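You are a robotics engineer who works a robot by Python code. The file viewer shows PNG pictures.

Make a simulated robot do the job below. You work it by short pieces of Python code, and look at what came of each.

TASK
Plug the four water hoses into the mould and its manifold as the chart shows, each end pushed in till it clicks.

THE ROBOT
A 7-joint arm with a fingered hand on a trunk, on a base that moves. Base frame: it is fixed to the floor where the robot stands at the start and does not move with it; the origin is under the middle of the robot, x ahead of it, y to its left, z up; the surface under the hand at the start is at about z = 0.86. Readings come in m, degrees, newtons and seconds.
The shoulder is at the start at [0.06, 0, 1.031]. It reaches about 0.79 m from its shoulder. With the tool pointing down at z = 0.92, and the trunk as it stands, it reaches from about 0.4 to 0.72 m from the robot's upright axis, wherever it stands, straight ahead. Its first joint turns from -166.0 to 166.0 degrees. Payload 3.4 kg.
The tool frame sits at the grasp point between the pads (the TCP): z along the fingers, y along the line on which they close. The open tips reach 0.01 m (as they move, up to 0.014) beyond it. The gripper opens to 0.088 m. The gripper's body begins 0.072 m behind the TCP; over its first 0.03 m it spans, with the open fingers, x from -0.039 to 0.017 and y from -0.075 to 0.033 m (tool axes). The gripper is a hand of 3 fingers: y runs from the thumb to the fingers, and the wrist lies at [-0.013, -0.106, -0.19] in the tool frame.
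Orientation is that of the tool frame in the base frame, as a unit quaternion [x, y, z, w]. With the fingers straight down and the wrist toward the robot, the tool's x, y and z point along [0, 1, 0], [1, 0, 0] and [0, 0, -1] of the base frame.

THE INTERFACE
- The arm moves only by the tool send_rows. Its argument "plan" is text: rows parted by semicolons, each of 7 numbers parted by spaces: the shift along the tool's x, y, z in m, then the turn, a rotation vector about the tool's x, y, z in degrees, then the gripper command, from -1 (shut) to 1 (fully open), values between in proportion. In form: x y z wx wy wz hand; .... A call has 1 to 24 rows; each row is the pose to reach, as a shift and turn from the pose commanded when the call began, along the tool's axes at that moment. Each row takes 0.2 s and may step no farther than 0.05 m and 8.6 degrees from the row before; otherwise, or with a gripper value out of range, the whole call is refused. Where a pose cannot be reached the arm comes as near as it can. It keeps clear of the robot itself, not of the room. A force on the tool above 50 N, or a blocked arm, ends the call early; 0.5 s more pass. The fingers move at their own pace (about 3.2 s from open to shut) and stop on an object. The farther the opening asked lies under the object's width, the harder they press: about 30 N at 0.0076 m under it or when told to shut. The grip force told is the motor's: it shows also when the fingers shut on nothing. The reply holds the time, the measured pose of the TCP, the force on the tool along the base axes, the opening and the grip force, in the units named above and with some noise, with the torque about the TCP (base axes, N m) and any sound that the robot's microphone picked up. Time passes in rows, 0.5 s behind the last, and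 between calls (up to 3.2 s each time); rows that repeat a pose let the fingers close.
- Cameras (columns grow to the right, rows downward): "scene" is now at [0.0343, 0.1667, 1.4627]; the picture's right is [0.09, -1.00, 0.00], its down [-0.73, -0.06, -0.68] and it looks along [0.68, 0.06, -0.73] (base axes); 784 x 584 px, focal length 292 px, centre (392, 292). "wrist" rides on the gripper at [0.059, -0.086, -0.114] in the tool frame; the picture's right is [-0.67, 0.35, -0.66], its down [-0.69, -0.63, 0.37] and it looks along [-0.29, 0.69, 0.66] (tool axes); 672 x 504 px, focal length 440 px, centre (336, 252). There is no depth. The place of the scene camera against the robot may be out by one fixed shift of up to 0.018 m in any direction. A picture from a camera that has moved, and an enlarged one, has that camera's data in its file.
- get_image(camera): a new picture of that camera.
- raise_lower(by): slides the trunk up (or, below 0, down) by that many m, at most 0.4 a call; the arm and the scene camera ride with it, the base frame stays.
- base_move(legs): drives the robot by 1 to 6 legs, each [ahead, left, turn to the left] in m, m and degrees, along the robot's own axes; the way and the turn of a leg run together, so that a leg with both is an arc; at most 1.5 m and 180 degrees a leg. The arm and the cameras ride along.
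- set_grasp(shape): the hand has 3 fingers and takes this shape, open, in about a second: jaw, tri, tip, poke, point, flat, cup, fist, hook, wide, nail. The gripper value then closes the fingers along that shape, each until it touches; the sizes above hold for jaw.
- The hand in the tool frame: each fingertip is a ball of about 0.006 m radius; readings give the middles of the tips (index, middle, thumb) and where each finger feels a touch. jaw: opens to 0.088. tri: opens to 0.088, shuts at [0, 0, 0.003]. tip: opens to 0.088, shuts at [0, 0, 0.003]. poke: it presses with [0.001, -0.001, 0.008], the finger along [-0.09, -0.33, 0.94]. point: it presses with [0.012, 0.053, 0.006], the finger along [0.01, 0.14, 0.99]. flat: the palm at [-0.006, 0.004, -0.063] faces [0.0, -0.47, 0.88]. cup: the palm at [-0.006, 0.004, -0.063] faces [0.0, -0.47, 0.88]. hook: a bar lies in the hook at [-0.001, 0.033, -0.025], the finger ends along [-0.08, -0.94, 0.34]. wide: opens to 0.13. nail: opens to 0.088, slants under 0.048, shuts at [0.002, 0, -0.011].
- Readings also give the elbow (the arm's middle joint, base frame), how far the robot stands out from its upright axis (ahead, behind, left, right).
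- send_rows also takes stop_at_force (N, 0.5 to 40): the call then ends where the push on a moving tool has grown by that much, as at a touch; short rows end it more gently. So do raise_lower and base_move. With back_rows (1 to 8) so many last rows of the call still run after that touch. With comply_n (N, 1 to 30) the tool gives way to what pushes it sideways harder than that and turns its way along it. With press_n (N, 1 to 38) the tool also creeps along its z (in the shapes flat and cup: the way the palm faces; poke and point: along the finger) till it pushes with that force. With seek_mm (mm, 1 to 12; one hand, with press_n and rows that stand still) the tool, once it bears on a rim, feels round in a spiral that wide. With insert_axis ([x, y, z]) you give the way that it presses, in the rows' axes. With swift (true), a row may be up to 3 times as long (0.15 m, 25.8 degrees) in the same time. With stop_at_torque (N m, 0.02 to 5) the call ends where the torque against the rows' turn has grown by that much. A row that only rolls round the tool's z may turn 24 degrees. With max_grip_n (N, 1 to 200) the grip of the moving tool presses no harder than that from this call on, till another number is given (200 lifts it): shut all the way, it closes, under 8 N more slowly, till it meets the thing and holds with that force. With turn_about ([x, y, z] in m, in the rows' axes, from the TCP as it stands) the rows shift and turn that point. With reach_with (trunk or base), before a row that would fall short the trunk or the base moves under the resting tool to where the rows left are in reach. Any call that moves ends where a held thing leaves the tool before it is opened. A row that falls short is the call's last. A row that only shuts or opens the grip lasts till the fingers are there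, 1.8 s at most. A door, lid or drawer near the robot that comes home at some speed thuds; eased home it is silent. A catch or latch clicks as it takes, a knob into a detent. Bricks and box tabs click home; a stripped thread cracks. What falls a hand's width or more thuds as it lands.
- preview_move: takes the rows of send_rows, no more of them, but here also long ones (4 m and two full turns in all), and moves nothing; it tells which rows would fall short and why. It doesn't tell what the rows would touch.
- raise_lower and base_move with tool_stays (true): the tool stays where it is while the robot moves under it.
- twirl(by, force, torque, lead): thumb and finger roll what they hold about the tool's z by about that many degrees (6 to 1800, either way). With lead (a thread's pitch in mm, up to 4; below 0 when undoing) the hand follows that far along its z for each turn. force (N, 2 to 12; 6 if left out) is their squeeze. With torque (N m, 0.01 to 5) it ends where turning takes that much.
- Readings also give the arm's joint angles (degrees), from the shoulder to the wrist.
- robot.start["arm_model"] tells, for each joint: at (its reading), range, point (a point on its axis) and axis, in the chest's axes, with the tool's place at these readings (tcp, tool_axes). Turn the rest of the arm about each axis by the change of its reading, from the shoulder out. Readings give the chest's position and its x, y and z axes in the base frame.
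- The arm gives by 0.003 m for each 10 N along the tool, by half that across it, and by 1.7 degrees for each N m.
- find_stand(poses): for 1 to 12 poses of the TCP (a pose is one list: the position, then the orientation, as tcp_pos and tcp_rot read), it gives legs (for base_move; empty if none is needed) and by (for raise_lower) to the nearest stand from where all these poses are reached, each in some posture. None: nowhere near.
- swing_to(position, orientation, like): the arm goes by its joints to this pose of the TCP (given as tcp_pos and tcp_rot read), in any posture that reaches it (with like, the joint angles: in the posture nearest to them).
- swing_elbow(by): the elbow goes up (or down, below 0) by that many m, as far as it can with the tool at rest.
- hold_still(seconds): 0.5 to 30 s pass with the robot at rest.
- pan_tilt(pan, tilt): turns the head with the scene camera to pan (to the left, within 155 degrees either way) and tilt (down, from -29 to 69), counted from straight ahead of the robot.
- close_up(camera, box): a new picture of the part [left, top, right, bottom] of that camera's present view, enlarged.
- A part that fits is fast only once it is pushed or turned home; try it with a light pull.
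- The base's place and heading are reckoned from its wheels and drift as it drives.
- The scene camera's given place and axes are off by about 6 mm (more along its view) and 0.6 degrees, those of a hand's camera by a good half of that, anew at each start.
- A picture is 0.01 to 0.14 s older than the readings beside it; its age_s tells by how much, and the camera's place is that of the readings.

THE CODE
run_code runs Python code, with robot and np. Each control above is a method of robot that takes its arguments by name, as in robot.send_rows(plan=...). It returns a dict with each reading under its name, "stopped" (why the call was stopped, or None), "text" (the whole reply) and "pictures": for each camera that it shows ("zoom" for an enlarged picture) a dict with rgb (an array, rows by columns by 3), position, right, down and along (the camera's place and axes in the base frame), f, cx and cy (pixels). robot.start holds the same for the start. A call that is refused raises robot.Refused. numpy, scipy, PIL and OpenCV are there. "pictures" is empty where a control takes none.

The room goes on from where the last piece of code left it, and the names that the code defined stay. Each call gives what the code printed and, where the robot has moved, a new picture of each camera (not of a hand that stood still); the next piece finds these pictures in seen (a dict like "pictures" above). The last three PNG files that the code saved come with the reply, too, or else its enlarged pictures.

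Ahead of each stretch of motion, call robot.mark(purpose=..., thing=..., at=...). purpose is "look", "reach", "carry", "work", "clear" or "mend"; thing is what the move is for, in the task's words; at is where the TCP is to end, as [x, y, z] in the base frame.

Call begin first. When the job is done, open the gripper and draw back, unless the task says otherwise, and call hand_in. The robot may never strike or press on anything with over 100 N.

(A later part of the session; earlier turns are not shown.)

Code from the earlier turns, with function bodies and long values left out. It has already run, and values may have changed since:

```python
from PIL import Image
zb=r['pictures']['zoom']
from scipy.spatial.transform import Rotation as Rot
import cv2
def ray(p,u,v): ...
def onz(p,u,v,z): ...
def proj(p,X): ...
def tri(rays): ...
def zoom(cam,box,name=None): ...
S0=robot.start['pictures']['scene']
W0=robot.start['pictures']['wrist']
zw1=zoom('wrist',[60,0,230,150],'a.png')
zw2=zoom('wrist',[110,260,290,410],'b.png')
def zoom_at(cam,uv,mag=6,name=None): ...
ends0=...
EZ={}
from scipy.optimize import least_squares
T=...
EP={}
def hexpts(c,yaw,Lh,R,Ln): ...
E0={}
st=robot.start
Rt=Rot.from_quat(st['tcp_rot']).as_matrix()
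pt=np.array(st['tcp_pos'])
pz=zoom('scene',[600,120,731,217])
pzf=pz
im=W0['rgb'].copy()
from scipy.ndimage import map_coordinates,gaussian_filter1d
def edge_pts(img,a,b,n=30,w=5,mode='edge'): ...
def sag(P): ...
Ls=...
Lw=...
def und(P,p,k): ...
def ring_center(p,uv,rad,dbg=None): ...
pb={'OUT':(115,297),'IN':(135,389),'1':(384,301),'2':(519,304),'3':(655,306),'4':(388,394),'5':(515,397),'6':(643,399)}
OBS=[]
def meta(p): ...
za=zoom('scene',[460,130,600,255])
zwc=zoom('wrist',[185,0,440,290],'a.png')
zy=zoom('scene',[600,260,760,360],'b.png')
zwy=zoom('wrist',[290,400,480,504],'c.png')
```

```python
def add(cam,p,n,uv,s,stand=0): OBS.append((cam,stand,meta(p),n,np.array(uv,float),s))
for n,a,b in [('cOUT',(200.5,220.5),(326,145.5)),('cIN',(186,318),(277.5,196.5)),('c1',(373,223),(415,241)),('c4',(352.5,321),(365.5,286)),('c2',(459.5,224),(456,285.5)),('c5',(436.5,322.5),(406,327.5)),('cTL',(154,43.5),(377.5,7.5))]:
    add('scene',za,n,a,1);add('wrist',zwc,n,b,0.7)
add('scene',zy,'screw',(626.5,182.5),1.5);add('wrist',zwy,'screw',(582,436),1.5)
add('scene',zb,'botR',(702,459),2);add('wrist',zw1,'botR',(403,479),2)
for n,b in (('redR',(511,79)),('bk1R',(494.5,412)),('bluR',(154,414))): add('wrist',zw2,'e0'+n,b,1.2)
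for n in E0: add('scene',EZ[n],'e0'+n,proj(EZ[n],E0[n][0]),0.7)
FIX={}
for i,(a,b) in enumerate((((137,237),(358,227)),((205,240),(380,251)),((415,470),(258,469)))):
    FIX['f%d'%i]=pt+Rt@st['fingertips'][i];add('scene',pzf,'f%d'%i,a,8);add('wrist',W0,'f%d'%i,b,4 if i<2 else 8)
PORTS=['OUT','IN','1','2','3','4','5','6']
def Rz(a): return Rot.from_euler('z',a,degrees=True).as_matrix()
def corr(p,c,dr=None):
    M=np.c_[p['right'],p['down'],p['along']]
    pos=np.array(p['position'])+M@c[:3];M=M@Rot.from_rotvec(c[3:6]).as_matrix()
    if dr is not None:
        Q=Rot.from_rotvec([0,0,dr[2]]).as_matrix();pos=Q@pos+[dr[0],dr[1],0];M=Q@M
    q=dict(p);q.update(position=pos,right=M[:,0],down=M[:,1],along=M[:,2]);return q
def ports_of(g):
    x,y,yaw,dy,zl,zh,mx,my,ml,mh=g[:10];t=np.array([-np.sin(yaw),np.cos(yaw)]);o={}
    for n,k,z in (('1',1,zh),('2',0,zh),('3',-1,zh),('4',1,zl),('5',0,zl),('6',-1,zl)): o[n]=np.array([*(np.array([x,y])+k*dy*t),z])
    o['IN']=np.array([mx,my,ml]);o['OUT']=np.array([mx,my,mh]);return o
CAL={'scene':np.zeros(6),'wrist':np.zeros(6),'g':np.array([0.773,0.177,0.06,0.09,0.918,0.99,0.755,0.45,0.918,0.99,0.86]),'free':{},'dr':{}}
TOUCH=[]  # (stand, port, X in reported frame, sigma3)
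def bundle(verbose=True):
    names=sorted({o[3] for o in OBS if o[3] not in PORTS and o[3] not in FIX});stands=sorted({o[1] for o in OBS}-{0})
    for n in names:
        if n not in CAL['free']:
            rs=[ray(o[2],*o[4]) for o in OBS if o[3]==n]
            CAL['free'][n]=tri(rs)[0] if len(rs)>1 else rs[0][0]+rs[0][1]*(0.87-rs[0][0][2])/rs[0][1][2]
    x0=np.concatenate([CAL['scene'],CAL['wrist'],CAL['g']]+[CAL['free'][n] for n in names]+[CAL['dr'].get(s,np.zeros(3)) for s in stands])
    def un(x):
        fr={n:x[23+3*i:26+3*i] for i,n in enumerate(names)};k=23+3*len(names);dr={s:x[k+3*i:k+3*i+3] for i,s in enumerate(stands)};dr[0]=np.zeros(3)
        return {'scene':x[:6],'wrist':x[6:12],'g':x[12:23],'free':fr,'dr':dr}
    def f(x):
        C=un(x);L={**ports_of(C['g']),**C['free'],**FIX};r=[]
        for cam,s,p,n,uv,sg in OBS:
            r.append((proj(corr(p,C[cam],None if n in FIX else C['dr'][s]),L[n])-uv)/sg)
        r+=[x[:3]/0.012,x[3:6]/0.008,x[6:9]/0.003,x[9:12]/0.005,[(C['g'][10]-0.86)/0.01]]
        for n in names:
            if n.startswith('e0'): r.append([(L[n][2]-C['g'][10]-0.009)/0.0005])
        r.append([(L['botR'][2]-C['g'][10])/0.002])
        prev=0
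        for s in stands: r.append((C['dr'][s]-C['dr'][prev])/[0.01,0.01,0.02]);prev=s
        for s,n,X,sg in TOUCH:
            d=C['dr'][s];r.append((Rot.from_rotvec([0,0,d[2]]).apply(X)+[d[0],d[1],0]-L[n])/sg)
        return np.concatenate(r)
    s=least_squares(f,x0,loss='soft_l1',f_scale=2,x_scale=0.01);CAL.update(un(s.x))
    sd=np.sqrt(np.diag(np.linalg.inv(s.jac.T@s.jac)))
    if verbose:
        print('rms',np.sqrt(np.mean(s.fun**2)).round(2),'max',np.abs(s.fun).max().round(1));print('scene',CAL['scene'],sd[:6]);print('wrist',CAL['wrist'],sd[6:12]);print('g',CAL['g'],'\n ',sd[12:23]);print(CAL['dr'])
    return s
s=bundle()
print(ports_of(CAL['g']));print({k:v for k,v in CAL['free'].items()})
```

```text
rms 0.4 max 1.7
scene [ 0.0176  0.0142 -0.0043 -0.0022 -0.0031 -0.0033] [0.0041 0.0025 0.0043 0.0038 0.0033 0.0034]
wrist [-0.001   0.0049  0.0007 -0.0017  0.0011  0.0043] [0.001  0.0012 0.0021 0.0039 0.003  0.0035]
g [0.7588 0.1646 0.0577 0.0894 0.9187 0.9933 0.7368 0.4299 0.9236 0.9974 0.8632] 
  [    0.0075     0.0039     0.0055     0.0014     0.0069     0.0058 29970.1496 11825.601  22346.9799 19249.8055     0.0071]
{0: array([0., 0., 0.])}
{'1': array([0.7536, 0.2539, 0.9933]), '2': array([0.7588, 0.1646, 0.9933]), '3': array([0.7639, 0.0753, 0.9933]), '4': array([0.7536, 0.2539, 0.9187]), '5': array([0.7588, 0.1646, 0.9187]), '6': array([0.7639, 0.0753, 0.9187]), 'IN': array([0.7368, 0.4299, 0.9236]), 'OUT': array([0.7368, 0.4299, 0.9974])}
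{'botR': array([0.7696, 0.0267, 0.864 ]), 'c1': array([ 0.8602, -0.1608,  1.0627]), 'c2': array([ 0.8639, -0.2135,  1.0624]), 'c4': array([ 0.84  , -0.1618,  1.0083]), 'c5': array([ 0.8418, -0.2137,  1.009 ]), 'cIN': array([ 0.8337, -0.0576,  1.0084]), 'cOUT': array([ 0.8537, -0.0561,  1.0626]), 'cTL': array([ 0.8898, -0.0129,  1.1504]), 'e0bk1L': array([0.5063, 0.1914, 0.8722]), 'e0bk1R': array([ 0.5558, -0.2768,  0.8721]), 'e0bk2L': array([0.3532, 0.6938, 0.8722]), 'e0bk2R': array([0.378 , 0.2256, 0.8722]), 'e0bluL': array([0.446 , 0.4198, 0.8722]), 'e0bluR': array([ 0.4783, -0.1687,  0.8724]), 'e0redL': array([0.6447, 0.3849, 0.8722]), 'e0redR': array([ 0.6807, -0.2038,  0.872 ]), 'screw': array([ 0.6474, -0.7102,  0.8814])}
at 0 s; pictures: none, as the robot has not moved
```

```python
AM=robot.start['arm_model'];Q0=np.array(AM['at']);QR=np.array(AM['range']);AP=np.array(AM['point']);AX=np.array(AM['axis']);AX/=np.linalg.norm(AX,axis=1)[:,None]
TC0=np.array(AM['tcp']);TR0=Rot.from_matrix(np.array(AM['tool_axes']).T).as_matrix()
def rod(a,t):
    K=np.array([[0,-a[2],a[1]],[a[2],0,-a[0]],[-a[1],a[0],0]]);return np.eye(3)+np.sin(t)*K+(1-np.cos(t))*K@K
def fk(q):
    R=np.eye(3);t=np.zeros(3);ps=[];ax=[]
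    for i in range(7):
        ps.append(R@AP[i]+t);ax.append(R@AX[i])
        Ri=rod(AX[i],np.radians(q[i]-Q0[i]));t=t+R@(AP[i]-Ri@AP[i]);R=R@Ri
    p=R@TC0+t;ps=np.array(ps);ax=np.array(ax)
    J=np.vstack([np.cross(ax,p-ps).T,ax.T])
    return p,R@TR0,ps,J
def ik(p,R,q,n=60,null=0.0):
    q=np.array(q,float);Wt=np.diag([1,1,1,.3,.3,.3])
    for it in range(n):
        pp,RR,ps,J=fk(q);e=Wt@np.r_[p-pp,Rot.from_matrix(R@RR.T).as_rotvec()];J=Wt@J
        if np.linalg.norm(e)<2e-4 and (null==0 or it>15):break
        Ji=J.T@np.linalg.inv(J@J.T+1e-4*np.eye(6));dq=Ji@e
        if null:
            m=(q-QR.mean(1))/(QR[:,1]-QR[:,0])*2;dq+=(np.eye(7)-Ji@J)@(-null*m**3)
        dq=np.degrees(dq);dq*=min(1,15/np.abs(dq).max());q=np.clip(q+dq,QR[:,0],QR[:,1])
    pp,RR,ps,J=fk(q)
    return q,np.linalg.norm(np.r_[p-pp,0.3*Rot.from_matrix(R@RR.T).as_rotvec()]),ps
def grasp_R(yaw,side,t=35,roll=0):
    """yaw: heading of nipple; side 'L': nipple toward tool +x, 'R': toward tool -x; roll>0 leans hand to thumb side"""
    a=np.array([np.cos(np.radians(yaw)),np.sin(np.radians(yaw)),0]);u=np.array([0,0,1.]);t=np.radians(t)
    z=a*np.sin(t)-u*np.cos(t);x=(a*np.cos(t)+u*np.sin(t))*(1 if side=='L' else -1);y=np.cross(z,x)
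    R=np.c_[x,y,z]
    return rod(a,np.radians(roll)*(-1 if side=='L' else 1))@R
P=ports_of(CAL['g']);P['IN']=np.array([.743,.4325,.9187]);P['OUT']=np.array([.743,.4325,.9933])
EN={n:(CAL['free']['e0'+n],E0[n][1]) for n in E0}
print(grasp_R(0,'L',35,30)@[-0.013,-0.106,-0.19],grasp_R(0,'R',35,30)@[-0.013,-0.106,-0.19])
nrm=np.array([np.cos(.058),np.sin(.058),0])
poses={n:(EN[n][0],grasp_R(EN[n][1],n[-1])) for n in EN}
for n,sd,ro in (('IN','L',0),('OUT','L',0),('4','L',0),('1','L',0),('5','R',25),('2','R',0),('6','R',0),('3','R',0)):
    poses[n]=(P[n]-0.018*nrm,grasp_R(3.3,sd,35,ro))
def tochest(p,R,b):
    Q=Rz(-b[2]);return Q@(p-np.array([b[0],b[1],b[3]])),Q@R
def track(q,p1,R1,steps=15,null=0.0):
    p0,R0,_,_=fk(q);rv=Rot.from_matrix(R1@R0.T).as_rotvec()
    for s in np.linspace(0,1,steps+1)[1:]:
        q,e,ps=ik(p0+(p1-p0)*s,Rot.from_rotvec(rv*s).as_matrix()@R0,q,null=null)
    return q,e,ps
for b in ([0,0,0,1.03],[0.0,0.15,0,1.03],[0.05,0.18,0,1.10]):
    print(b)
    for n,(p,R) in poses.items():
        q,e,ps=track(Q0,*tochest(p,R,b),steps=8,null=0.2);print('  ',n,q.round(0),round(e,3),'elbow',(ps[3]+[b[0],b[1],b[3]]).round(2),'reach',np.linalg.norm(ps[5]-ps[1]).round(3))
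```

```text
[-0.1196  0.1659  0.0753] [-0.0983 -0.1733  0.0882]
[0, 0, 0, 1.03]
   redL [-23.  65.  12.  48.   5.  19.  29.] 0.0 elbow [0.29 0.1  1.11] reach 0.55
   redR [  2.  56. -18.  64. -19.  17.  -6.] 0.0 elbow [ 0.29 -0.02  1.15] reach 0.52
   bk1L [ -2.  26.   9. 117. 105.  22. -83.] 0.0 elbow [0.21 0.01 1.25] reach 0.358
   bk1R [ 19.  35.  -9.  99.   6.  -3. -49.] 0.0 elbow [ 0.23 -0.06  1.22] reach 0.424
   bluL [-62.  36. -19. 103. -22.  -7.  84.] 0.0 elbow [0.16 0.15 1.22] reach 0.411
   bluR [  31.   18.   18.  128. -124.   23.   86.] 0.0 elbow [ 0.16 -0.05  1.27] reach 0.316
   bk2L [-69.  90.  25.   4. -58.  47.  95.] 0.035 elbow [0.14 0.25 1.  ] reach 0.573
   bk2R [ 68. -53. 113. 112.  -3.  42.  44.] 0.0 elbow [0.01 0.21 1.18] reach 0.38
   IN [-44.  84.  -6.   5. -38.  86. 141.] 0.167 elbow [0.25 0.18 1.02] reach 0.574
   OUT [-45.  68.  -5.  26. -40.  80. 143.] 0.17 elbow [0.24 0.18 1.1 ] reach 0.572
   4 [-33.  84. -17.   6. -28.  81. 133.] 0.075 elbow [0.29 0.13 1.03] reach 0.574
   1 [-35.  67. -13.  25. -34.  77. 133.] 0.082 elbow [0.27 0.14 1.1 ] reach 0.572
   5 [   5.   82.   30.   18.   41.   59. -121.] 0.017 elbow [ 0.32 -0.01  1.04] reach 0.575
   2 [  -3.   72.   25.   12.   13.   64. -104.] 0.026 elbow [0.32 0.03 1.08] reach 0.575
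   6 [   8.   76.   28.   19.   16.   62. -117.] 0.021 elbow [ 0.32 -0.02  1.06] reach 0.575
   3 [   5.   75.   25.    6.   17.   72. -110.] 0.031 elbow [ 0.32 -0.01  1.07] reach 0.574
[0.0, 0.15, 0, 1.03]
   redL [ -1.  52.  19.  75.  39.  15. -18.] 0.0 elbow [0.29 0.16 1.17] reach 0.496
   redR [ 25.  75.  -9.  27.   2.  29. -41.] 0.0 elbow [0.29 0.03 1.06] reach 0.571
   bk1L [ 15.  27.   2. 116.  83.  39. -78.] 0.0 elbow [0.2  0.11 1.25] reach 0.363
   bk1R [ 46.  52.   8.  69.  20.  11. -80.] 0.0 elbow [ 0.22 -0.01  1.16] reach 0.509
   bluL [-59.  24. -34. 127. 133.  26. -84.] 0.0 elbow [0.15 0.25 1.26] reach 0.321
   bluR [ 51.  28.  16. 111.  23.  -9. -79.] 0.0 elbow [0.16 0.04 1.24] reach 0.381
   bk2L [ 78. -58. 127.  87.  62.  12.  36.] 0.0 elbow [0.04 0.38 1.15] reach 0.462
   bk2R [ 67. -35. 103. 139. -37.  23.  61.] 0.0 elbow [0.03 0.31 1.24] reach 0.267
   IN [-35.  86. -11.   2. -35.  83. 134.] 0.079 elbow [0.28 0.29 1.02] reach 0.572
   OUT [-37.  68.  -9.  23. -38.  80. 135.] 0.088 elbow [0.27 0.3  1.1 ] reach 0.573
   4 [-23.  80. -27.  12. -20.  71. 125.] 0.011 elbow [0.31 0.24 1.04] reach 0.575
   1 [-23.  68. -17.  22. -30.  73. 123.] 0.021 elbow [0.3  0.24 1.1 ] reach 0.574
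   5 [  19.   83.   31.   17.   39.   72. -126.] 0.034 elbow [0.31 0.08 1.03] reach 0.575
   2 [  10.   77.   25.    3.   18.   77. -114.] 0.033 elbow [0.32 0.12 1.06] reach 0.573
   6 [  23.   77.   33.   18.   13.   71. -127.] 0.046 elbow [0.31 0.07 1.06] reach 0.575
   3 [  22.   69.   28.   20.   18.   74. -123.] 0.056 elbow [0.3  0.07 1.1 ] reach 0.574
[0.05, 0.18, 0, 1.1]
   redL [ 22.  61.  44.  92.  58.  -2. -60.] 0.0 elbow [0.34 0.11 1.2 ] reach 0.448
   redR [ 30.  70.  -6.  50.  12.  11. -56.] 0.0 elbow [0.33 0.05 1.16] reach 0.547
   bk1L [  19.   35.   -3.  123.   96.   44. -101.] 0.0 elbow [0.28 0.12 1.3 ] reach 0.334
   bk1R [ 63.  60.  23.  73.  15.   3. -92.] 0.0 elbow [ 0.23 -0.03  1.2 ] reach 0.5
   bluL [-77.  43. -50. 138. 149.  48. -86.] 0.0 elbow [0.18 0.36 1.28] reach 0.275
   bluR [ -13.   73.  -69.  115.  139.   53. -143.] 0.0 elbow [0.36 0.21 1.17] reach 0.368
   bk2L [ 77. -56. 139.  99.  25.  -5.  72.] 0.0 elbow [0.08 0.41 1.23] reach 0.423
   bk2R [ 65. -53. 113. 147. -15.   6.  59.] 0.032 elbow [0.05 0.39 1.24] reach 0.233
   IN [-37.  84. -13.  17. -36.  77. 143.] 0.025 elbow [0.32 0.33 1.09] reach 0.575
   OUT [-39.  73. -14.  25. -35.  78. 140.] 0.028 elbow [0.32 0.34 1.15] reach 0.572
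   4 [-33.  64. -27.  60. -31.  47. 142.] 0.0 elbow [0.33 0.3  1.19] reach 0.53
   1 [-31.  55. -22.  60. -35.  54. 137.] 0.0 elbow [0.32 0.29 1.22] reach 0.53
   5 [  25.   91.   40.   16.   31.   74. -133.] 0.002 elbow [0.36 0.09 1.07] reach 0.575
   2 [  27.   65.   37.   44.   15.   59. -126.] 0.0 elbow [0.34 0.08 1.19] reach 0.556
   6 [  31.   81.   40.   26.    9.   67. -135.] 0.012 elbow [0.35 0.07 1.11] reach 0.572
   3 [  28.   75.   35.   21.   14.   75. -129.] 0.013 elbow [0.35 0.07 1.14] reach 0.574
at 0 s; pictures: none, as the robot has not moved
```

```python
LAST=dict(robot.start);STAND=0
def upd(r):
    global LAST
    LAST={k:v for k,v in r.items() if k!='pictures'};return r
def show(r=None):
    r=r or LAST
    print({k:r.get(k) for k in ('stopped','time','tcp_pos','force','wrist_torque','gripper_width','grip_force','joint angles')})
    ex={k:v for k,v in r.items() if k not in robot.start}
    if ex:print(ex)
robot.mark(purpose='reach',thing='left end of the first black hose',at=[0.426,0.276,1.294])
r=upd(robot.base_move(legs=[[0.04,0.40,0]]));STAND=1
print(r['text'])
```

```text
time: 2.6
tcp_pos: [0.4269, 0.2762, 1.2941]
tcp_rot: [0.708, 0.706, 0.0, 0.0]
force: [-0.8, -0.3, -0.1]
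wrist_torque: [0.04, 0.0, 0.03]
gripper_width: 0.088
grip_force: 0.0
shape: jaw
fingertips: [[0.0051, 0.0491, 0.0017], [-0.0094, 0.0503, 0.0037], [-0.0003, -0.0498, 0.0009]]
joint angles: [19.3, -5.0, -10.8, 63.5, 16.7, 88.5, -25.8]
elbow: [0.1117, 0.3901, 1.293]
trunk travel left (down, up): [-0.504, 0.086]
robot x, y, heading: [0.0458, 0.3991, -0.2]
stands out: [0.45, 0.245, 0.249, 0.249]
chest position: [0.0414, 0.3989, 1.0306]
chest axes: [[1.0, -0.0008, 0.0007], [0.0008, 1.0, 0.0], [-0.0007, 0.0, 1.0]]
head pan, tilt: [4.9, 47.3]
at 3 s; pictures: scene, wrist
```

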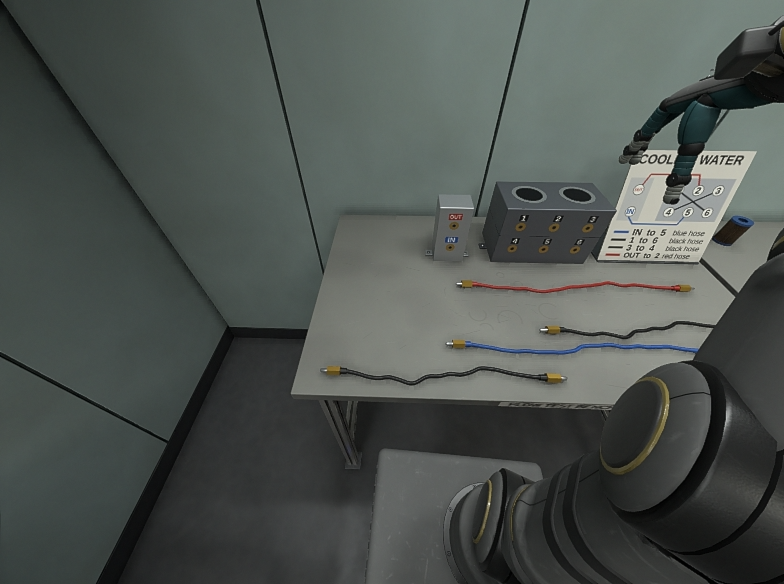

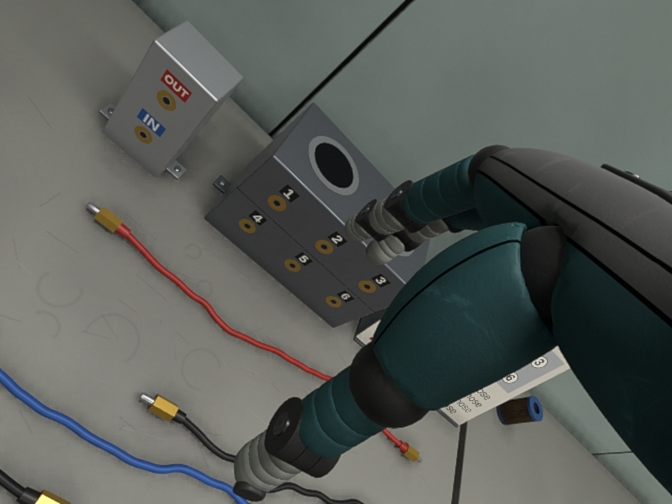

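```python
def cam(p,name): return corr(p,CAL[name])   # corrected camera in the present reported frame
def DR(): 
    s=STAND
    while s not in CAL['dr']: s-=1
    return CAL['dr'][s]
def w2r(X):
    d=DR();return Rot.from_rotvec([0,0,-d[2]]).apply(np.array(X)-[d[0],d[1],0])
def port(n): return w2r(ports_of(CAL['g'])[n])
def pyaw(): return np.degrees(CAL['g'][2]-DR()[2])
def pic(name): return robot.get_image(camera=name)['pictures'][name]
def obs_ports(name,which=PORTS,tol=0.012):
    p0=pic(name);H,W=p0['rgb'].shape[:2]
    for n in which:
        X=port(n);c=cam(p0,name);uv=proj(c,X);d=(X-c['position'])@c['along']
        if d<0.02 or not(8<uv[0]<W-8 and 8<uv[1]<H-8): continue
        rad0=0.0135*p0['f']/d;mag=min(6,max(1.5,90/rad0))
        z=zoom_at(name,uv,mag);u=proj(cam(z,name),X);rad=0.0135*z['f']/d
        r=ring_center(z,u,rad*1.1)
        if r is None: print(n,'none');continue
        err=np.linalg.norm(r[0]-u)*d/z['f'];ok=r[2]<0.9 and err<tol and 0.8<max(r[1])/(2*rad)<1.45
        print(name,n,'err mm %.1f res %.2f size %.2f'%(err*1e3,r[2],max(r[1])/(2*rad)),ok)
        if ok: add(name,z,n,r[0],max(0.6,0.0003*z['f']/d),STAND)
LH,RH,LN=0.028,0.0104,0.017
def hexverts(c,yaw,pitch=0,roll=0):
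    a=Rz(yaw)@np.array([np.cos(np.radians(pitch)),0,np.sin(np.radians(pitch))]);s=Rz(yaw)@[0,1,0];u=np.cross(a,s)
    an=np.radians(np.arange(0,360,60)+roll);ring=RH*(np.outer(np.cos(an),s)+np.outer(np.sin(an),u))
    return np.vstack([c+a*LH/2+ring,c-a*LH/2+ring]),a
def projN(p,X):
    d=X-p['position'];z=d@p['along'];return np.c_[p['cx']+p['f']*(d@p['right'])/z,p['cy']+p['f']*(d@p['down'])/z]
def brass(rgb):
    im=cv2.GaussianBlur(rgb.astype(np.float32),(0,0),0.8);R_,G_,B_=im[...,0],im[...,1],im[...,2]
    return ((R_-B_>0.36*R_)&(R_-B_>18)&(G_-B_>0.45*(R_-B_))&(R_>G_)).astype(np.uint8)
DIRS=np.array([[np.cos(t),np.sin(t)] for t in np.radians(np.arange(0,360,7.5))])
def draw_hex(im,c,V,a,col=(0,255,0)):
    U=projN(c,V)
    for i in range(6):
        for j,k in ((i,(i+1)%6),(6+i,6+(i+1)%6),(i,i+6)): cv2.line(im,tuple((U[j]*16-8).astype(int)),tuple((U[k]*16-8).astype(int)),col,1,cv2.LINE_AA,4)
    m=V.mean(0);X=m+a*(LH/2+LN-0.004);u=proj(c,X);cv2.circle(im,tuple((u*16-8).astype(int)),int(16*0.0043*c['f']/((X-c['position'])@c['along'])),col,1,cv2.LINE_AA,4)
def fit_end(name,X,yaw,z=None,save=None,roll=False):
    p0=pic(name);c=cam(p0,name);uv=proj(c,X);d=(X-c['position'])@c['along']
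    mag=min(6,max(1.01,170/(0.028*p0['f']/d)));zp=zoom_at(name,uv,mag);c=cam(zp,name);u=proj(c,X)
    n,lab,stt,cen=cv2.connectedComponentsWithStats(brass(zp['rgb']));A=0.028*0.019*(zp['f']/d)**2
    k=min([i for i in range(1,n) if stt[i,4]>0.25*A],key=lambda i:np.linalg.norm(cen[i]-u))
    Pm=np.argwhere(lab==k)[:,::-1]+0.5;h=(Pm@DIRS.T).max(0)+0.3
    z=CAL['g'][10]+0.009 if z is None else z
    c0=onz(c,*cen[k],z)
    def f(x): return np.r_[(projN(c,hexverts(np.array([x[0],x[1],z]),x[2],0,x[3])[0])@DIRS.T).max(0)+x[4]-h,x[3]*(0.01 if roll else 10),x[4]*0.5]
    s=min((least_squares(f,[c0[0],c0[1],yaw+dy,r0,0],loss='soft_l1',f_scale=1,x_scale=[.001,.001,1,3,1]) for dy in(-25,0,25) for r0 in ((0,25) if roll else (0,))),key=lambda s:s.cost)
    C=np.array([*s.x[:2],z]);print(name,'end',C,'yaw %.1f roll %.0f grow %.1f rms %.2f px (%.2f mm/px)'%(s.x[2],s.x[3],s.x[4],np.sqrt(np.mean(s.fun**2)),d/zp['f']*1e3))
    if save:
        im=zp['rgb'].copy();draw_hex(im,c,*hexverts(C,s.x[2],0,s.x[3]));Image.fromarray(im).save(save)
    return C,s.x[2],zp,proj(c,C),d
def obs_end(name,n,save=None):
    C,y,zp,u,d=fit_end(name,w2r(CAL['free']['e0'+n]),E0[n][1],save=save);add(name,zp,'e0'+n,u,max(0.8,0.0004*zp['f']/d),STAND);return C,y
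CAL['g'][6:10]=[.743,.4325,.9187,.9933]
obs_ports('scene');obs_ports('wrist')
for n in ('redL','redR','bk1L','bluL','bk2L','bk2R'): obs_end('scene',n)
for n in ('redL','redR','bk1L'): obs_end('wrist',n,'a.png')
s=bundle()
```

```text
scene OUT err mm 6.6 res 0.26 size 0.98 True
scene IN err mm 6.5 res 0.28 size 0.98 True
scene 1 err mm 6.9 res 0.28 size 1.06 True
scene 2 err mm 7.0 res 0.28 size 1.11 True
scene 3 err mm 7.0 res 0.31 size 1.16 True
scene 4 err mm 6.8 res 0.27 size 1.04 True
scene 5 err mm 6.8 res 0.29 size 1.08 True
scene 6 err mm 6.9 res 0.31 size 1.13 True
wrist OUT err mm 6.2 res 0.30 size 1.07 True
wrist IN err mm 6.3 res 0.34 size 1.06 True
wrist 1 err mm 6.5 res 0.32 size 0.97 True
wrist 2 err mm 6.7 res 0.29 size 0.95 True
wrist 3 err mm 6.8 res 0.30 size 0.96 True
wrist 4 err mm 6.5 res 0.28 size 0.97 True
wrist 5 err mm 6.6 res 0.32 size 0.96 True
wrist 6 err mm 6.7 res 0.30 size 0.96 True
scene end [0.6488 0.3894 0.8722] yaw 92.4 roll -0 grow -0.8 rms 0.63 px (0.47 mm/px)
scene end [ 0.6848 -0.2012  0.8722] yaw -87.2 roll 0 grow -1.9 rms 2.44 px (0.45 mm/px)
scene end [0.5103 0.1955 0.8722] yaw 95.3 roll 0 grow -0.4 rms 0.80 px (0.40 mm/px)
scene end [0.4496 0.4242 0.8722] yaw 92.0 roll 0 grow -0.8 rms 0.61 px (0.39 mm/px)
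scene end [0.3568 0.6997 0.8722] yaw 92.1 roll -0 grow -1.0 rms 0.50 px (0.36 mm/px)
scene end [0.3819 0.2297 0.8722] yaw -86.7 roll 0 grow -0.8 rms 1.05 px (0.36 mm/px)
wrist end [0.6483 0.3901 0.8722] yaw 93.7 roll 0 grow -0.4 rms 0.82 px (0.21 mm/px)
wrist end [ 0.684  -0.198   0.8722] yaw -86.4 roll 0 grow -0.6 rms 1.89 px (0.28 mm/px)
wrist end [0.51   0.196  0.8722] yaw 97.0 roll -0 grow -0.5 rms 0.86 px (0.19 mm/px)
rms 0.45 max 2.0
scene [ 0.018   0.0142 -0.0052 -0.0021 -0.0052 -0.0025] [0.0037 0.0021 0.0037 0.0023 0.0029 0.0032]
wrist [-0.0012  0.0047  0.0007 -0.0016  0.0022  0.0051] [0.001  0.0011 0.0021 0.0033 0.0024 0.0029]
g [0.7626 0.1659 0.056  0.09   0.9161 0.9911 0.7473 0.4355 0.9163 0.9913 0.8612] 
  [0.0061 0.0034 0.0045 0.0011 0.0055 0.0046 0.0063 0.0064 0.0055 0.0046 0.006 ]
{1: array([-0.0034, -0.0028, -0.0002]), 0: array([0., 0., 0.])}
at 3 s; pictures: a.png
```

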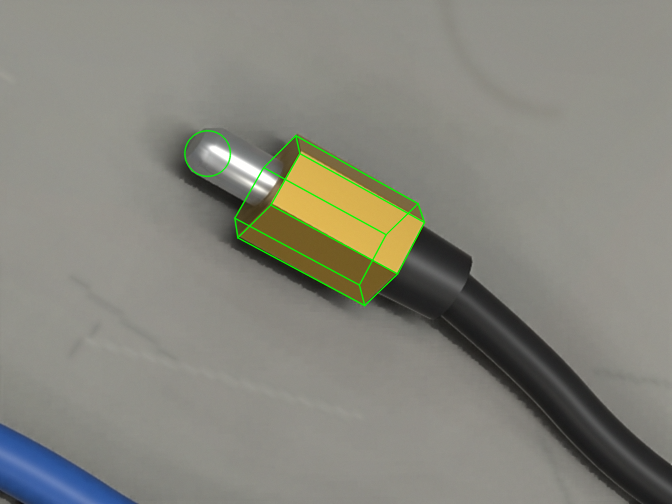

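```python
from scipy.spatial.transform import Slerp
def pose(): return np.array(LAST['tcp_pos']),Rot.from_quat(LAST['tcp_rot']).as_matrix()
GRIP=1.0
def gv(w): return 2*w/0.088-1
def make_path(wps,v=0.04,w=7.5,start=None,smooth=0.12,nmin=2):
    p0,R0=start or pose();Ps=np.array([p0]+[a for a,b in wps]);Rs=Rot.from_matrix([R0]+[b for a,b in wps])
    seg=[max(np.linalg.norm(Ps[i+1]-Ps[i])/v,np.degrees((Rs[i].inv()*Rs[i+1]).magnitude())/w,1e-3) for i in range(len(wps))]
    s=np.r_[0,np.cumsum(seg)];N=400;u=np.linspace(0,s[-1],N)
    Pp=np.array([np.interp(u,s,Ps[:,k]) for k in range(3)]).T;Qq=Slerp(s,Rs)(u).as_quat()
    for i in range(1,N):
        if Qq[i]@Qq[i-1]<0:Qq[i]*=-1
    D=np.c_[Pp,Qq]
    if len(wps)>1:
        sg=min(smooth*s[-1],0.4*min(seg))/s[-1]*N
        E=np.vstack([2*D[0]-D[:0:-1],D,2*D[-1]-D[-2::-1]]);D=gaussian_filter1d(E,sg,axis=0)[N-1:2*N-1]
    n=int(max(nmin,np.ceil(s[-1]+2)))
    wt=np.minimum(1,np.minimum(np.arange(1,n+1),np.arange(n,0,-1))/3);t=np.cumsum(wt)/wt.sum()*s[-1]
    D=np.array([np.interp(t,u,D[:,k]) for k in range(7)]).T
    return [(d[:3],Rot.from_quat(d[3:]).as_matrix()) for d in D]
def rows_of(path,g,start=None):
    p0,R0=start or pose();gs=g if hasattr(g,'__len__') else [g]*len(path)
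    return '; '.join('%.5f %.5f %.5f %.3f %.3f %.3f %.3f'%(*(R0.T@(p-p0)),*np.degrees(Rot.from_matrix(R0.T@R).as_rotvec()),gg) for (p,R),gg in zip(path,gs))
def go(wps,g=None,v=0.04,w=7.5,**kw):
    global GRIP
    if g is not None: GRIP=g
    path=make_path(wps,v,w);start=pose()
    k=int(np.ceil(len(path)/24));m=int(np.ceil(len(path)/k))
    for i in range(0,len(path),m):
        ch=path[i:i+m];r=upd(robot.send_rows(plan=rows_of(ch,GRIP,start),**kw));start=ch[-1]
        if r['stopped']:break
    p,R=pose();print(len(path),'rows; miss mm',((p-wps[-1][0])*1e3).round(1),'deg',np.degrees(Rot.from_matrix(R@wps[-1][1].T).as_rotvec()).round(1));show();return r
def prev(wps):
    path=make_path(wps);idx=np.unique(np.linspace(0,len(path)-1,min(24,len(path))).round().astype(int))
    r=robot.preview_move(plan=rows_of([path[i] for i in idx],GRIP));print(len(path),r['text']);return r
UP=np.array([0,0,1.])
def avec(y): return Rz(y)@[1,0,0]
def ZT(): return CAL['g'][10]
C=w2r(CAL['free']['e0bk1L']);yaw=95.6;Rg=grasp_R(yaw,'L',33)
pg=C-0.003*avec(yaw)+UP*0.006
ph=pg+UP*0.06-0.02*avec(yaw)
prev([(ph,Rg)])
Ri=grasp_R(pyaw(),'L',33)
prev([(ph,Rg),(pg,Rg),(pg+UP*0.07,Rg),(port('4')-0.07*avec(pyaw()),Ri),(port('4')-0.015*avec(pyaw()),Ri)])
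```

```text
12 every row is in reach
fingertips at the last pose, as now bent (base frame): [[0.564, 0.181, 0.938], [0.566, 0.17, 0.929], [0.466, 0.167, 0.936]]
29 every row is in reach
fingertips at the last pose, as now bent (base frame): [[0.756, 0.208, 0.918], [0.745, 0.207, 0.909], [0.746, 0.307, 0.916]]
at 3 s; pictures: scene, wrist
```

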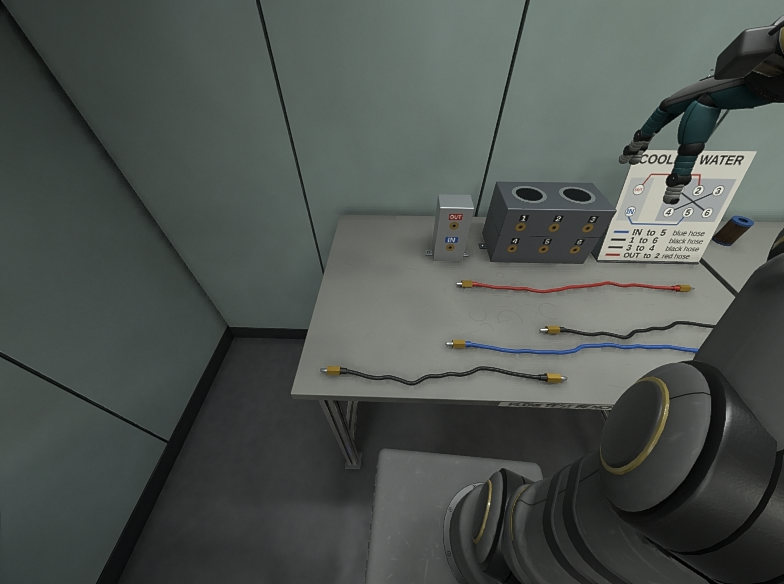

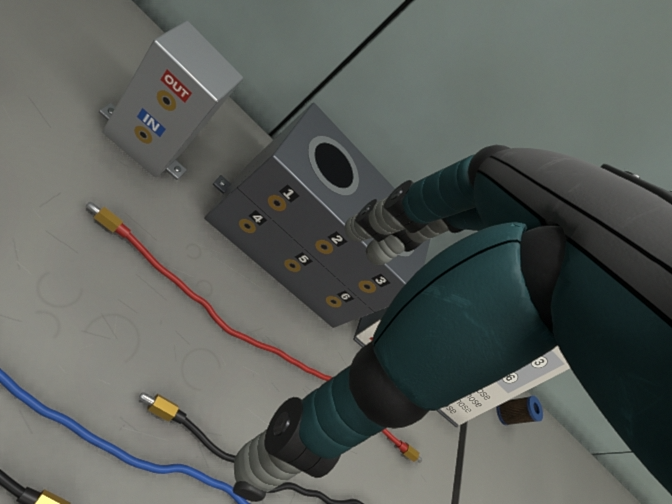

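```python
robot.mark(purpose='reach',thing='left end of the first black hose',at=pg.tolist())
ph=pg+UP*0.045-0.012*avec(yaw)
r=go([(ph,Rg)],g=gv(0.038));print(r['text'])
```

```text
12 rows; miss mm [ 3.1 -0.3 -0.4] deg [-0.1  0.   0.1]
{'stopped': None, 'time': 5.4, 'tcp_pos': [0.5157, 0.1803, 0.9209], 'force': [0.5, 0.3, 0.6], 'wrist_torque': [-0.02, -0.01, -0.03], 'gripper_width': 0.0371, 'grip_force': 0.1, 'joint angles': [35.8, 39.4, -15.4, 84.3, 62.1, 72.6, -71.1]}
{"joints allow a turn about the tool's z of": [140.0, -60.0]}
time: 5.4
tcp_pos: [0.5157, 0.1803, 0.9209]
tcp_rot: [0.644, 0.711, 0.19, -0.21]
force: [0.5, 0.3, 0.6]
wrist_torque: [-0.02, -0.01, -0.03]
gripper_width: 0.0371
grip_force: 0.1
shape: jaw
fingertips: [[0.0045, 0.0249, 0.0032], [-0.0089, 0.0248, 0.0031], [0.0001, -0.0263, 0.0026]]
joint angles: [35.8, 39.4, -15.4, 84.3, 62.1, 72.6, -71.1]
elbow: [0.2536, 0.2793, 1.2116]
joints allow a turn about the tool's z of: [140.0, -60.0]
trunk travel left (down, up): [-0.504, 0.086]
robot x, y, heading: [0.0457, 0.3989, -0.2]
stands out: [0.53, 0.245, 0.249, 0.392]
chest position: [0.0418, 0.3987, 1.0307]
chest axes: [[1.0, -0.0007, 0.0002], [0.0007, 1.0, 0.0], [-0.0002, 0.0, 1.0]]
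head pan, tilt: [4.9, 47.3]
at 5 s; pictures: scene, wrist
```

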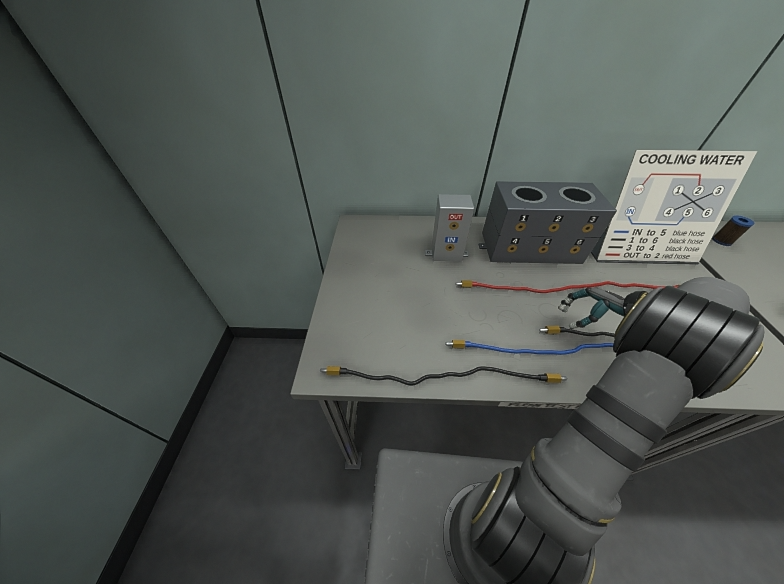

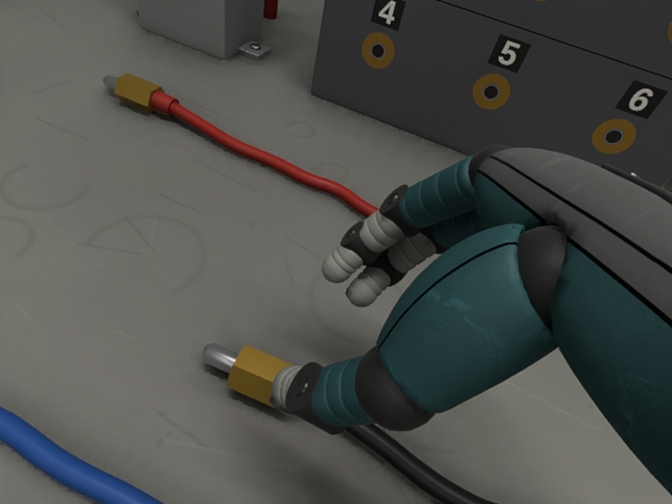

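```python
r=robot.get_image(camera='wrist');print(r['text']);print({k:v for k,v in r['pictures']['wrist'].items() if k!='rgb'});print({k:v for k,v in seen['wrist'].items() if k!='rgb'})
p,R=pose();print(R.T@(r['pictures']['wrist']['position']-p), Rt.T@(W0['position']-pt))
obs_ports('wrist',['4','5','6'])
obs_end('wrist','redL','b.png')
s=bundle()
C=w2r(CAL['free']['e0bk1L']);print(C)
z=zoom_at('wrist',(290,330),2.5);im=z['rgb'].copy();c=cam(z,'wrist');draw_hex(im,c,*hexverts(C,95.8))
for f in LAST['fingertips']:
    X=p+R@f;u=proj(c,X);d=(X-c['position'])@c['along'];cv2.circle(im,tuple(u.astype(int)),int(0.006*c['f']/d),(255,0,0),1)
Image.fromarray(im).save('a.png')
```

```text
taken
{'position': array([0.4316, 0.1606, 1.0471]), 'right': array([ 0.438 , -0.8793,  0.1872]), 'down': array([-0.5899, -0.4383, -0.6782]), 'along': array([ 0.6783,  0.1866, -0.7107]), 'f': 439.8, 'cx': 336.0, 'cy': 252.0, 'age_s': 0.018}
{'position': array([0.4316, 0.1606, 1.0471]), 'right': array([ 0.438 , -0.8793,  0.1872]), 'down': array([-0.5899, -0.4383, -0.6782]), 'along': array([ 0.6783,  0.1866, -0.7107]), 'f': 439.8, 'cx': 336.0, 'cy': 252.0, 'age_s': 0.018}
[ 0.059  -0.0857 -0.1121] [ 0.0611 -0.0854 -0.1134]
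wrist 4 err mm 1.3 res 0.35 size 1.02 True
wrist 5 err mm 1.4 res 0.33 size 1.03 True
wrist 6 err mm 1.6 res 0.36 size 1.16 True
wrist end [0.6484 0.39   0.8702] yaw 94.7 roll -0 grow -1.6 rms 3.37 px (0.17 mm/px)
rms 0.45 max 2.1
scene [ 0.0172  0.0147 -0.0071 -0.0029 -0.006  -0.0032] [0.0021 0.0013 0.0009 0.0016 0.0024 0.0026]
wrist [-0.0011  0.0042 -0.001  -0.0021  0.0003  0.0039] [0.0009 0.0009 0.0012 0.0022 0.0017 0.0025]
g [0.7609 0.1674 0.0568 0.09   0.9163 0.9914 0.7454 0.4371 0.9165 0.9916 0.8616] 
  [0.0016 0.0007 0.0037 0.0002 0.0007 0.0006 0.0022 0.0008 0.0008 0.0008 0.0007]
{1: array([-0.0038, -0.0025, -0.0003]), 0: array([0., 0., 0.])}
[0.5097 0.1965 0.8707]
at 5 s; pictures: b.png, a.png
```

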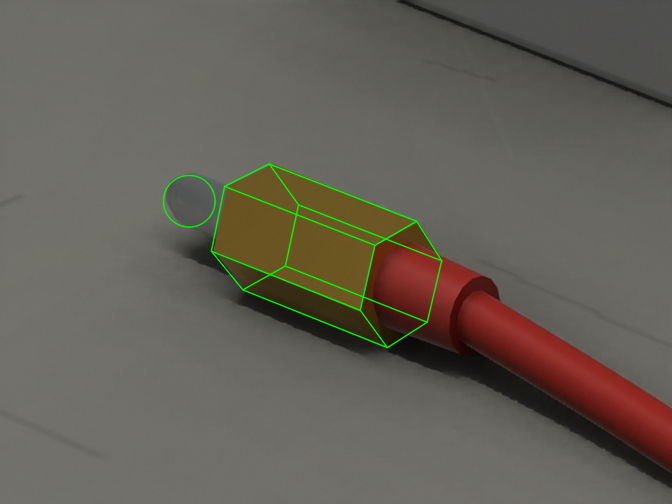

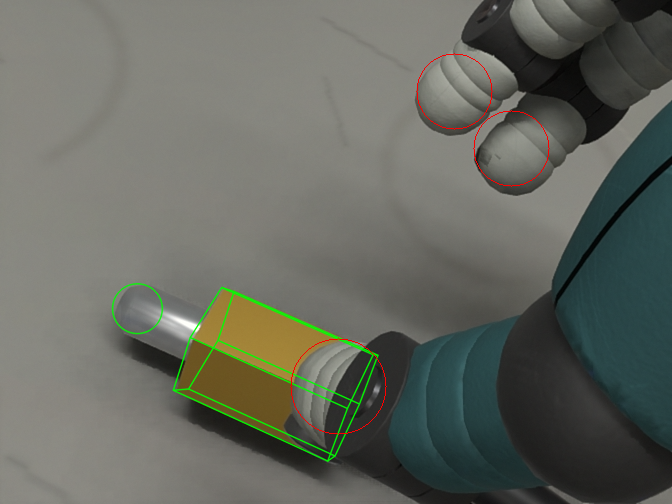

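```python
def camM(p): return np.c_[p['right'],p['down'],p['along']]
pw=pic('wrist')
CIT=Rot.from_matrix([Rt.T@camM(W0),Rot.from_quat(LAST['tcp_rot']).as_matrix().T@camM(pw)]).mean().as_matrix();OIT=np.array([0.060,-0.0857,-0.113])
POSE=None
def pose():
    global POSE
    if POSE is None:
        pw=pic('wrist');R=Rot.from_matrix(camM(pw)@CIT.T).as_matrix();POSE=(pw['position']-R@OIT,R)
    return POSE[0].copy(),POSE[1].copy()
def upd(r):
    global LAST,POSE
    LAST={k:v for k,v in r.items() if k!='pictures'};POSE=None;return r
def grip(g,n=1,**kw):
    global GRIP
    GRIP=g;r=upd(robot.send_rows(plan='; '.join(['0 0 0 0 0 0 %.3f'%g]*n),**kw));show();return r
yaw=95.8;Rg=grasp_R(yaw,'L',33)
pg=C-0.003*avec(yaw)+0.0005*Rg[:,1];pg[2]=ZT()+0.0145
r=go([(pg,Rg)],v=0.012,stop_at_force=5)
print(pose()[0])
z=zoom_at('wrist',(290,330),2.5,'a.png')
```

```text
6 rows; miss mm [-0.9 -0.2  1.2] deg [-0.2  0.  -0.1]
{'stopped': None, 'time': 7.8, 'tcp_pos': [0.5085, 0.1935, 0.8778], 'force': [0.0, -0.3, -0.7], 'wrist_torque': [0.0, -0.03, -0.02], 'gripper_width': 0.0371, 'grip_force': 0.0, 'joint angles': [36.0, 41.3, -13.7, 89.9, 64.5, 67.8, -77.4]}
{"joints allow a turn about the tool's z of": [150.0, -70.0]}
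[0.5095 0.1934 0.8773]
at 8 s; pictures: scene, wrist, a.png
```

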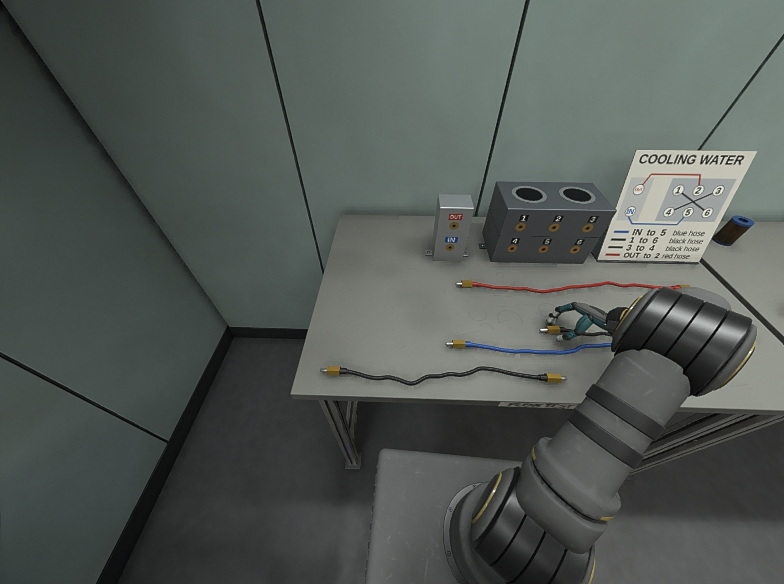

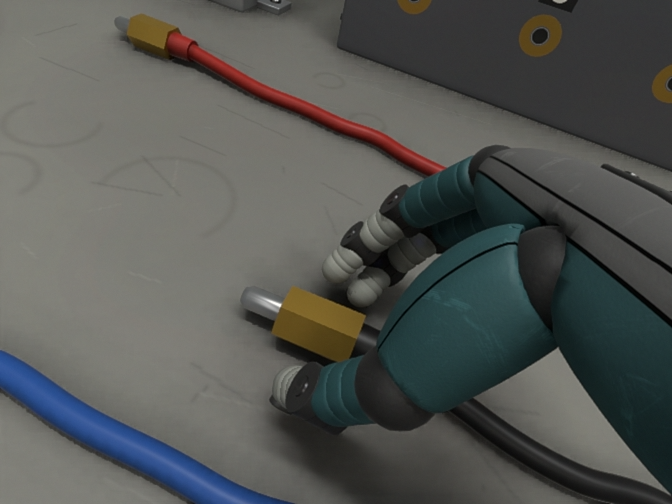

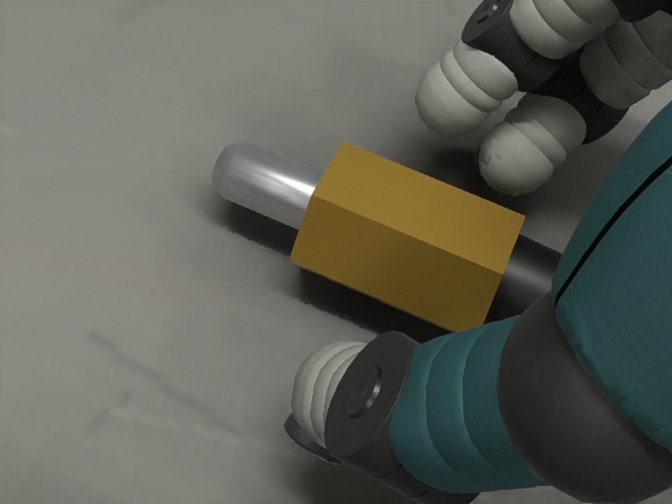

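```python
obs_ports('wrist',['5']);obs_end('wrist','bk1L','b.png');s=bundle()
p,R=pose();d=R.T@np.array([0.0008,0,-0.0015])
GRIP=-1;r=upd(robot.send_rows(plan='; '.join(['%.5f %.5f %.5f 0 0 0 -1'%tuple(d)]*4)));print(r['text']);print(pose()[0])
z=zoom_at('wrist',(290,330),2.5,'a.png')
```

```text
wrist 5 err mm 1.1 res 0.37 size 1.14 True
wrist end [0.511  0.1961 0.8706] yaw 98.3 roll -0 grow -0.6 rms 2.42 px (0.17 mm/px)
rms 0.52 max 2.3
scene [ 0.0191  0.0148 -0.0065 -0.0033 -0.0081 -0.0054] [0.0019 0.0013 0.0009 0.0016 0.0022 0.0023]
wrist [-0.0013  0.0046  0.     -0.0001 -0.0002  0.0018] [0.0009 0.0009 0.0011 0.0017 0.0017 0.0022]
g [0.7601 0.1678 0.0599 0.0899 0.9161 0.9912 0.7438 0.4371 0.9164 0.9913 0.8616] 
  [0.0016 0.0006 0.0034 0.0002 0.0006 0.0006 0.0021 0.0006 0.0008 0.0008 0.0007]
{1: array([-0.0051, -0.0028, -0.0005]), 0: array([0., 0., 0.])}
time: 9.1
tcp_pos: [0.5106, 0.1936, 0.8777]
tcp_rot: [0.645, 0.711, 0.19, -0.209]
force: [0.0, 0.4, 1.5]
mean force: [0.24, 0.11, 0.2]
wrist_torque: [0.02, 0.03, 0.01]
gripper_width: 0.0101
grip_force: 26.1
shape: jaw
fingertips: [[0.0046, 0.0082, 0.004], [-0.0093, 0.0122, 0.0031], [0.0004, -0.0161, 0.0031]]
touch: [[0.0042, 0.0037, 0.0063], [-0.0089, 0.008, 0.0026], [-0.0004, -0.0122, 0.0047]]
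joint angles: [36.0, 41.5, -13.6, 89.7, 64.6, 67.7, -77.4]
elbow: [0.2568, 0.2759, 1.202]
joints allow a turn about the tool's z of: [150.0, -70.0]
trunk travel left (down, up): [-0.504, 0.086]
robot x, y, heading: [0.0457, 0.3989, -0.2]
stands out: [0.516, 0.245, 0.249, 0.378]
chest position: [0.0418, 0.3987, 1.0307]
chest axes: [[1.0, -0.0007, 0.0003], [0.0007, 1.0, 0.0], [-0.0003, 0.0, 1.0]]
head pan, tilt: [4.9, 47.3]
[0.5108 0.1929 0.8759]
at 9 s; pictures: scene, wrist, b.png, a.png
```

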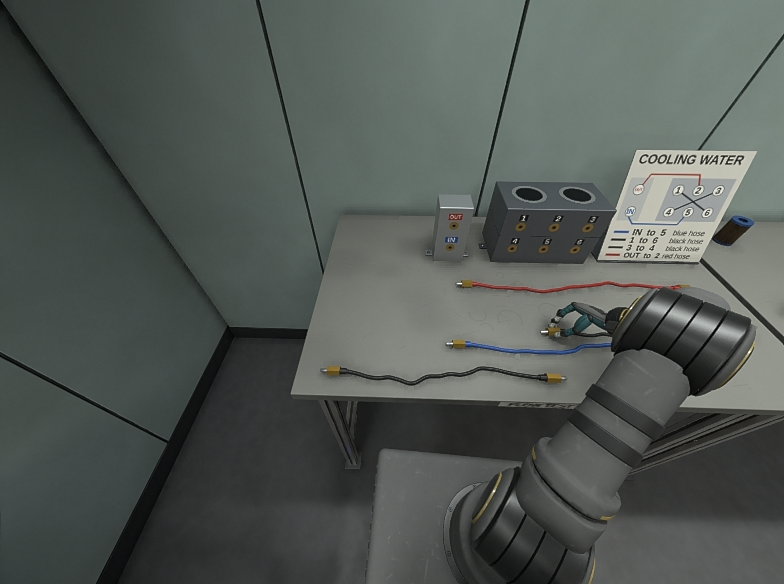

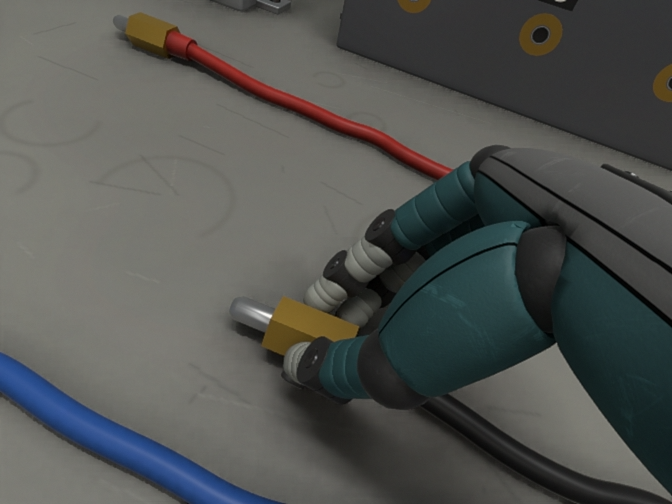

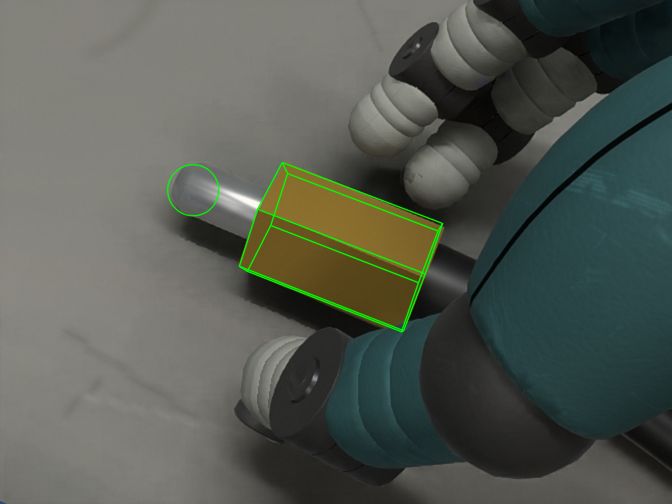

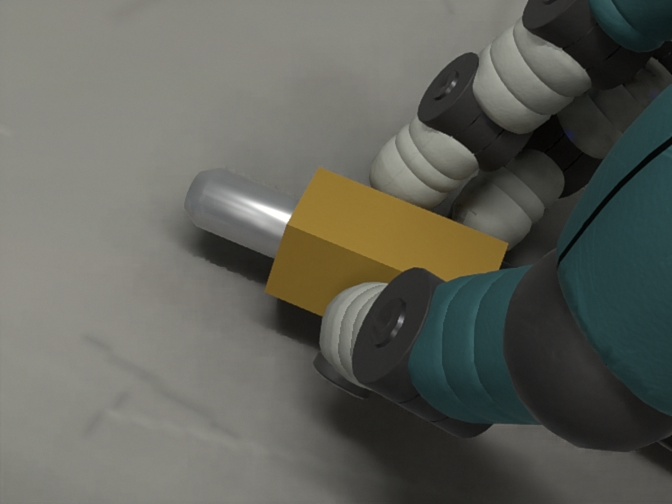

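```python
p,R=pose();n=avec(pyaw());Ri=grasp_R(pyaw(),'L',33)
tipT=R.T@(C+avec(yaw)*0.031-p)+[0,-0.002,0];print(tipT)
pi=port('4')-0.022*n-Ri@tipT
robot.mark(purpose='carry',thing='black hose end to port 4',at=pi.tolist())
r=go([(p+UP*0.045+0.01*avec(yaw),R),(pi-0.05*n+UP*0.012+[0,0.01,0],grasp_R(pyaw()+15,'L',33)),(pi,Ri)],v=0.025,w=7);print(r['fingertips'],r.get('touch'))
z=zoom_at('wrist',(250,300),2.2,'a.png');zoom_at('scene',(510,265),4,'b.png')
```

```text
[ 0.0264 -0.0028  0.0232]
18 rows; miss mm [-182.1  -47.7   -1. ] deg [ 0.  -0.2 86.4]
{'stopped': 'stopped in row 4: the held thing left the tool; the commanded pose is now the measured one', 'time': 10.6, 'tcp_pos': [0.5211, 0.2059, 0.9216], 'force': [1.1, 0.6, 0.1], 'wrist_torque': [0.01, 0.02, -0.01], 'gripper_width': 0.0, 'grip_force': 13.2, 'joint angles': [33.1, 33.0, -14.2, 94.6, 65.0, 64.3, -69.8]}
{"joints allow a turn about the tool's z of": [140.0, -80.0], 'stopped in row 4': 'the held thing left the tool; the commanded pose is now the measured one'}
[[0.0073, 0.0011, 0.0036], [-0.0087, 0.0019, 0.0025], [-0.0011, -0.0008, 0.0013]] None
at 11 s; pictures: scene, wrist, a.png, b.png
```

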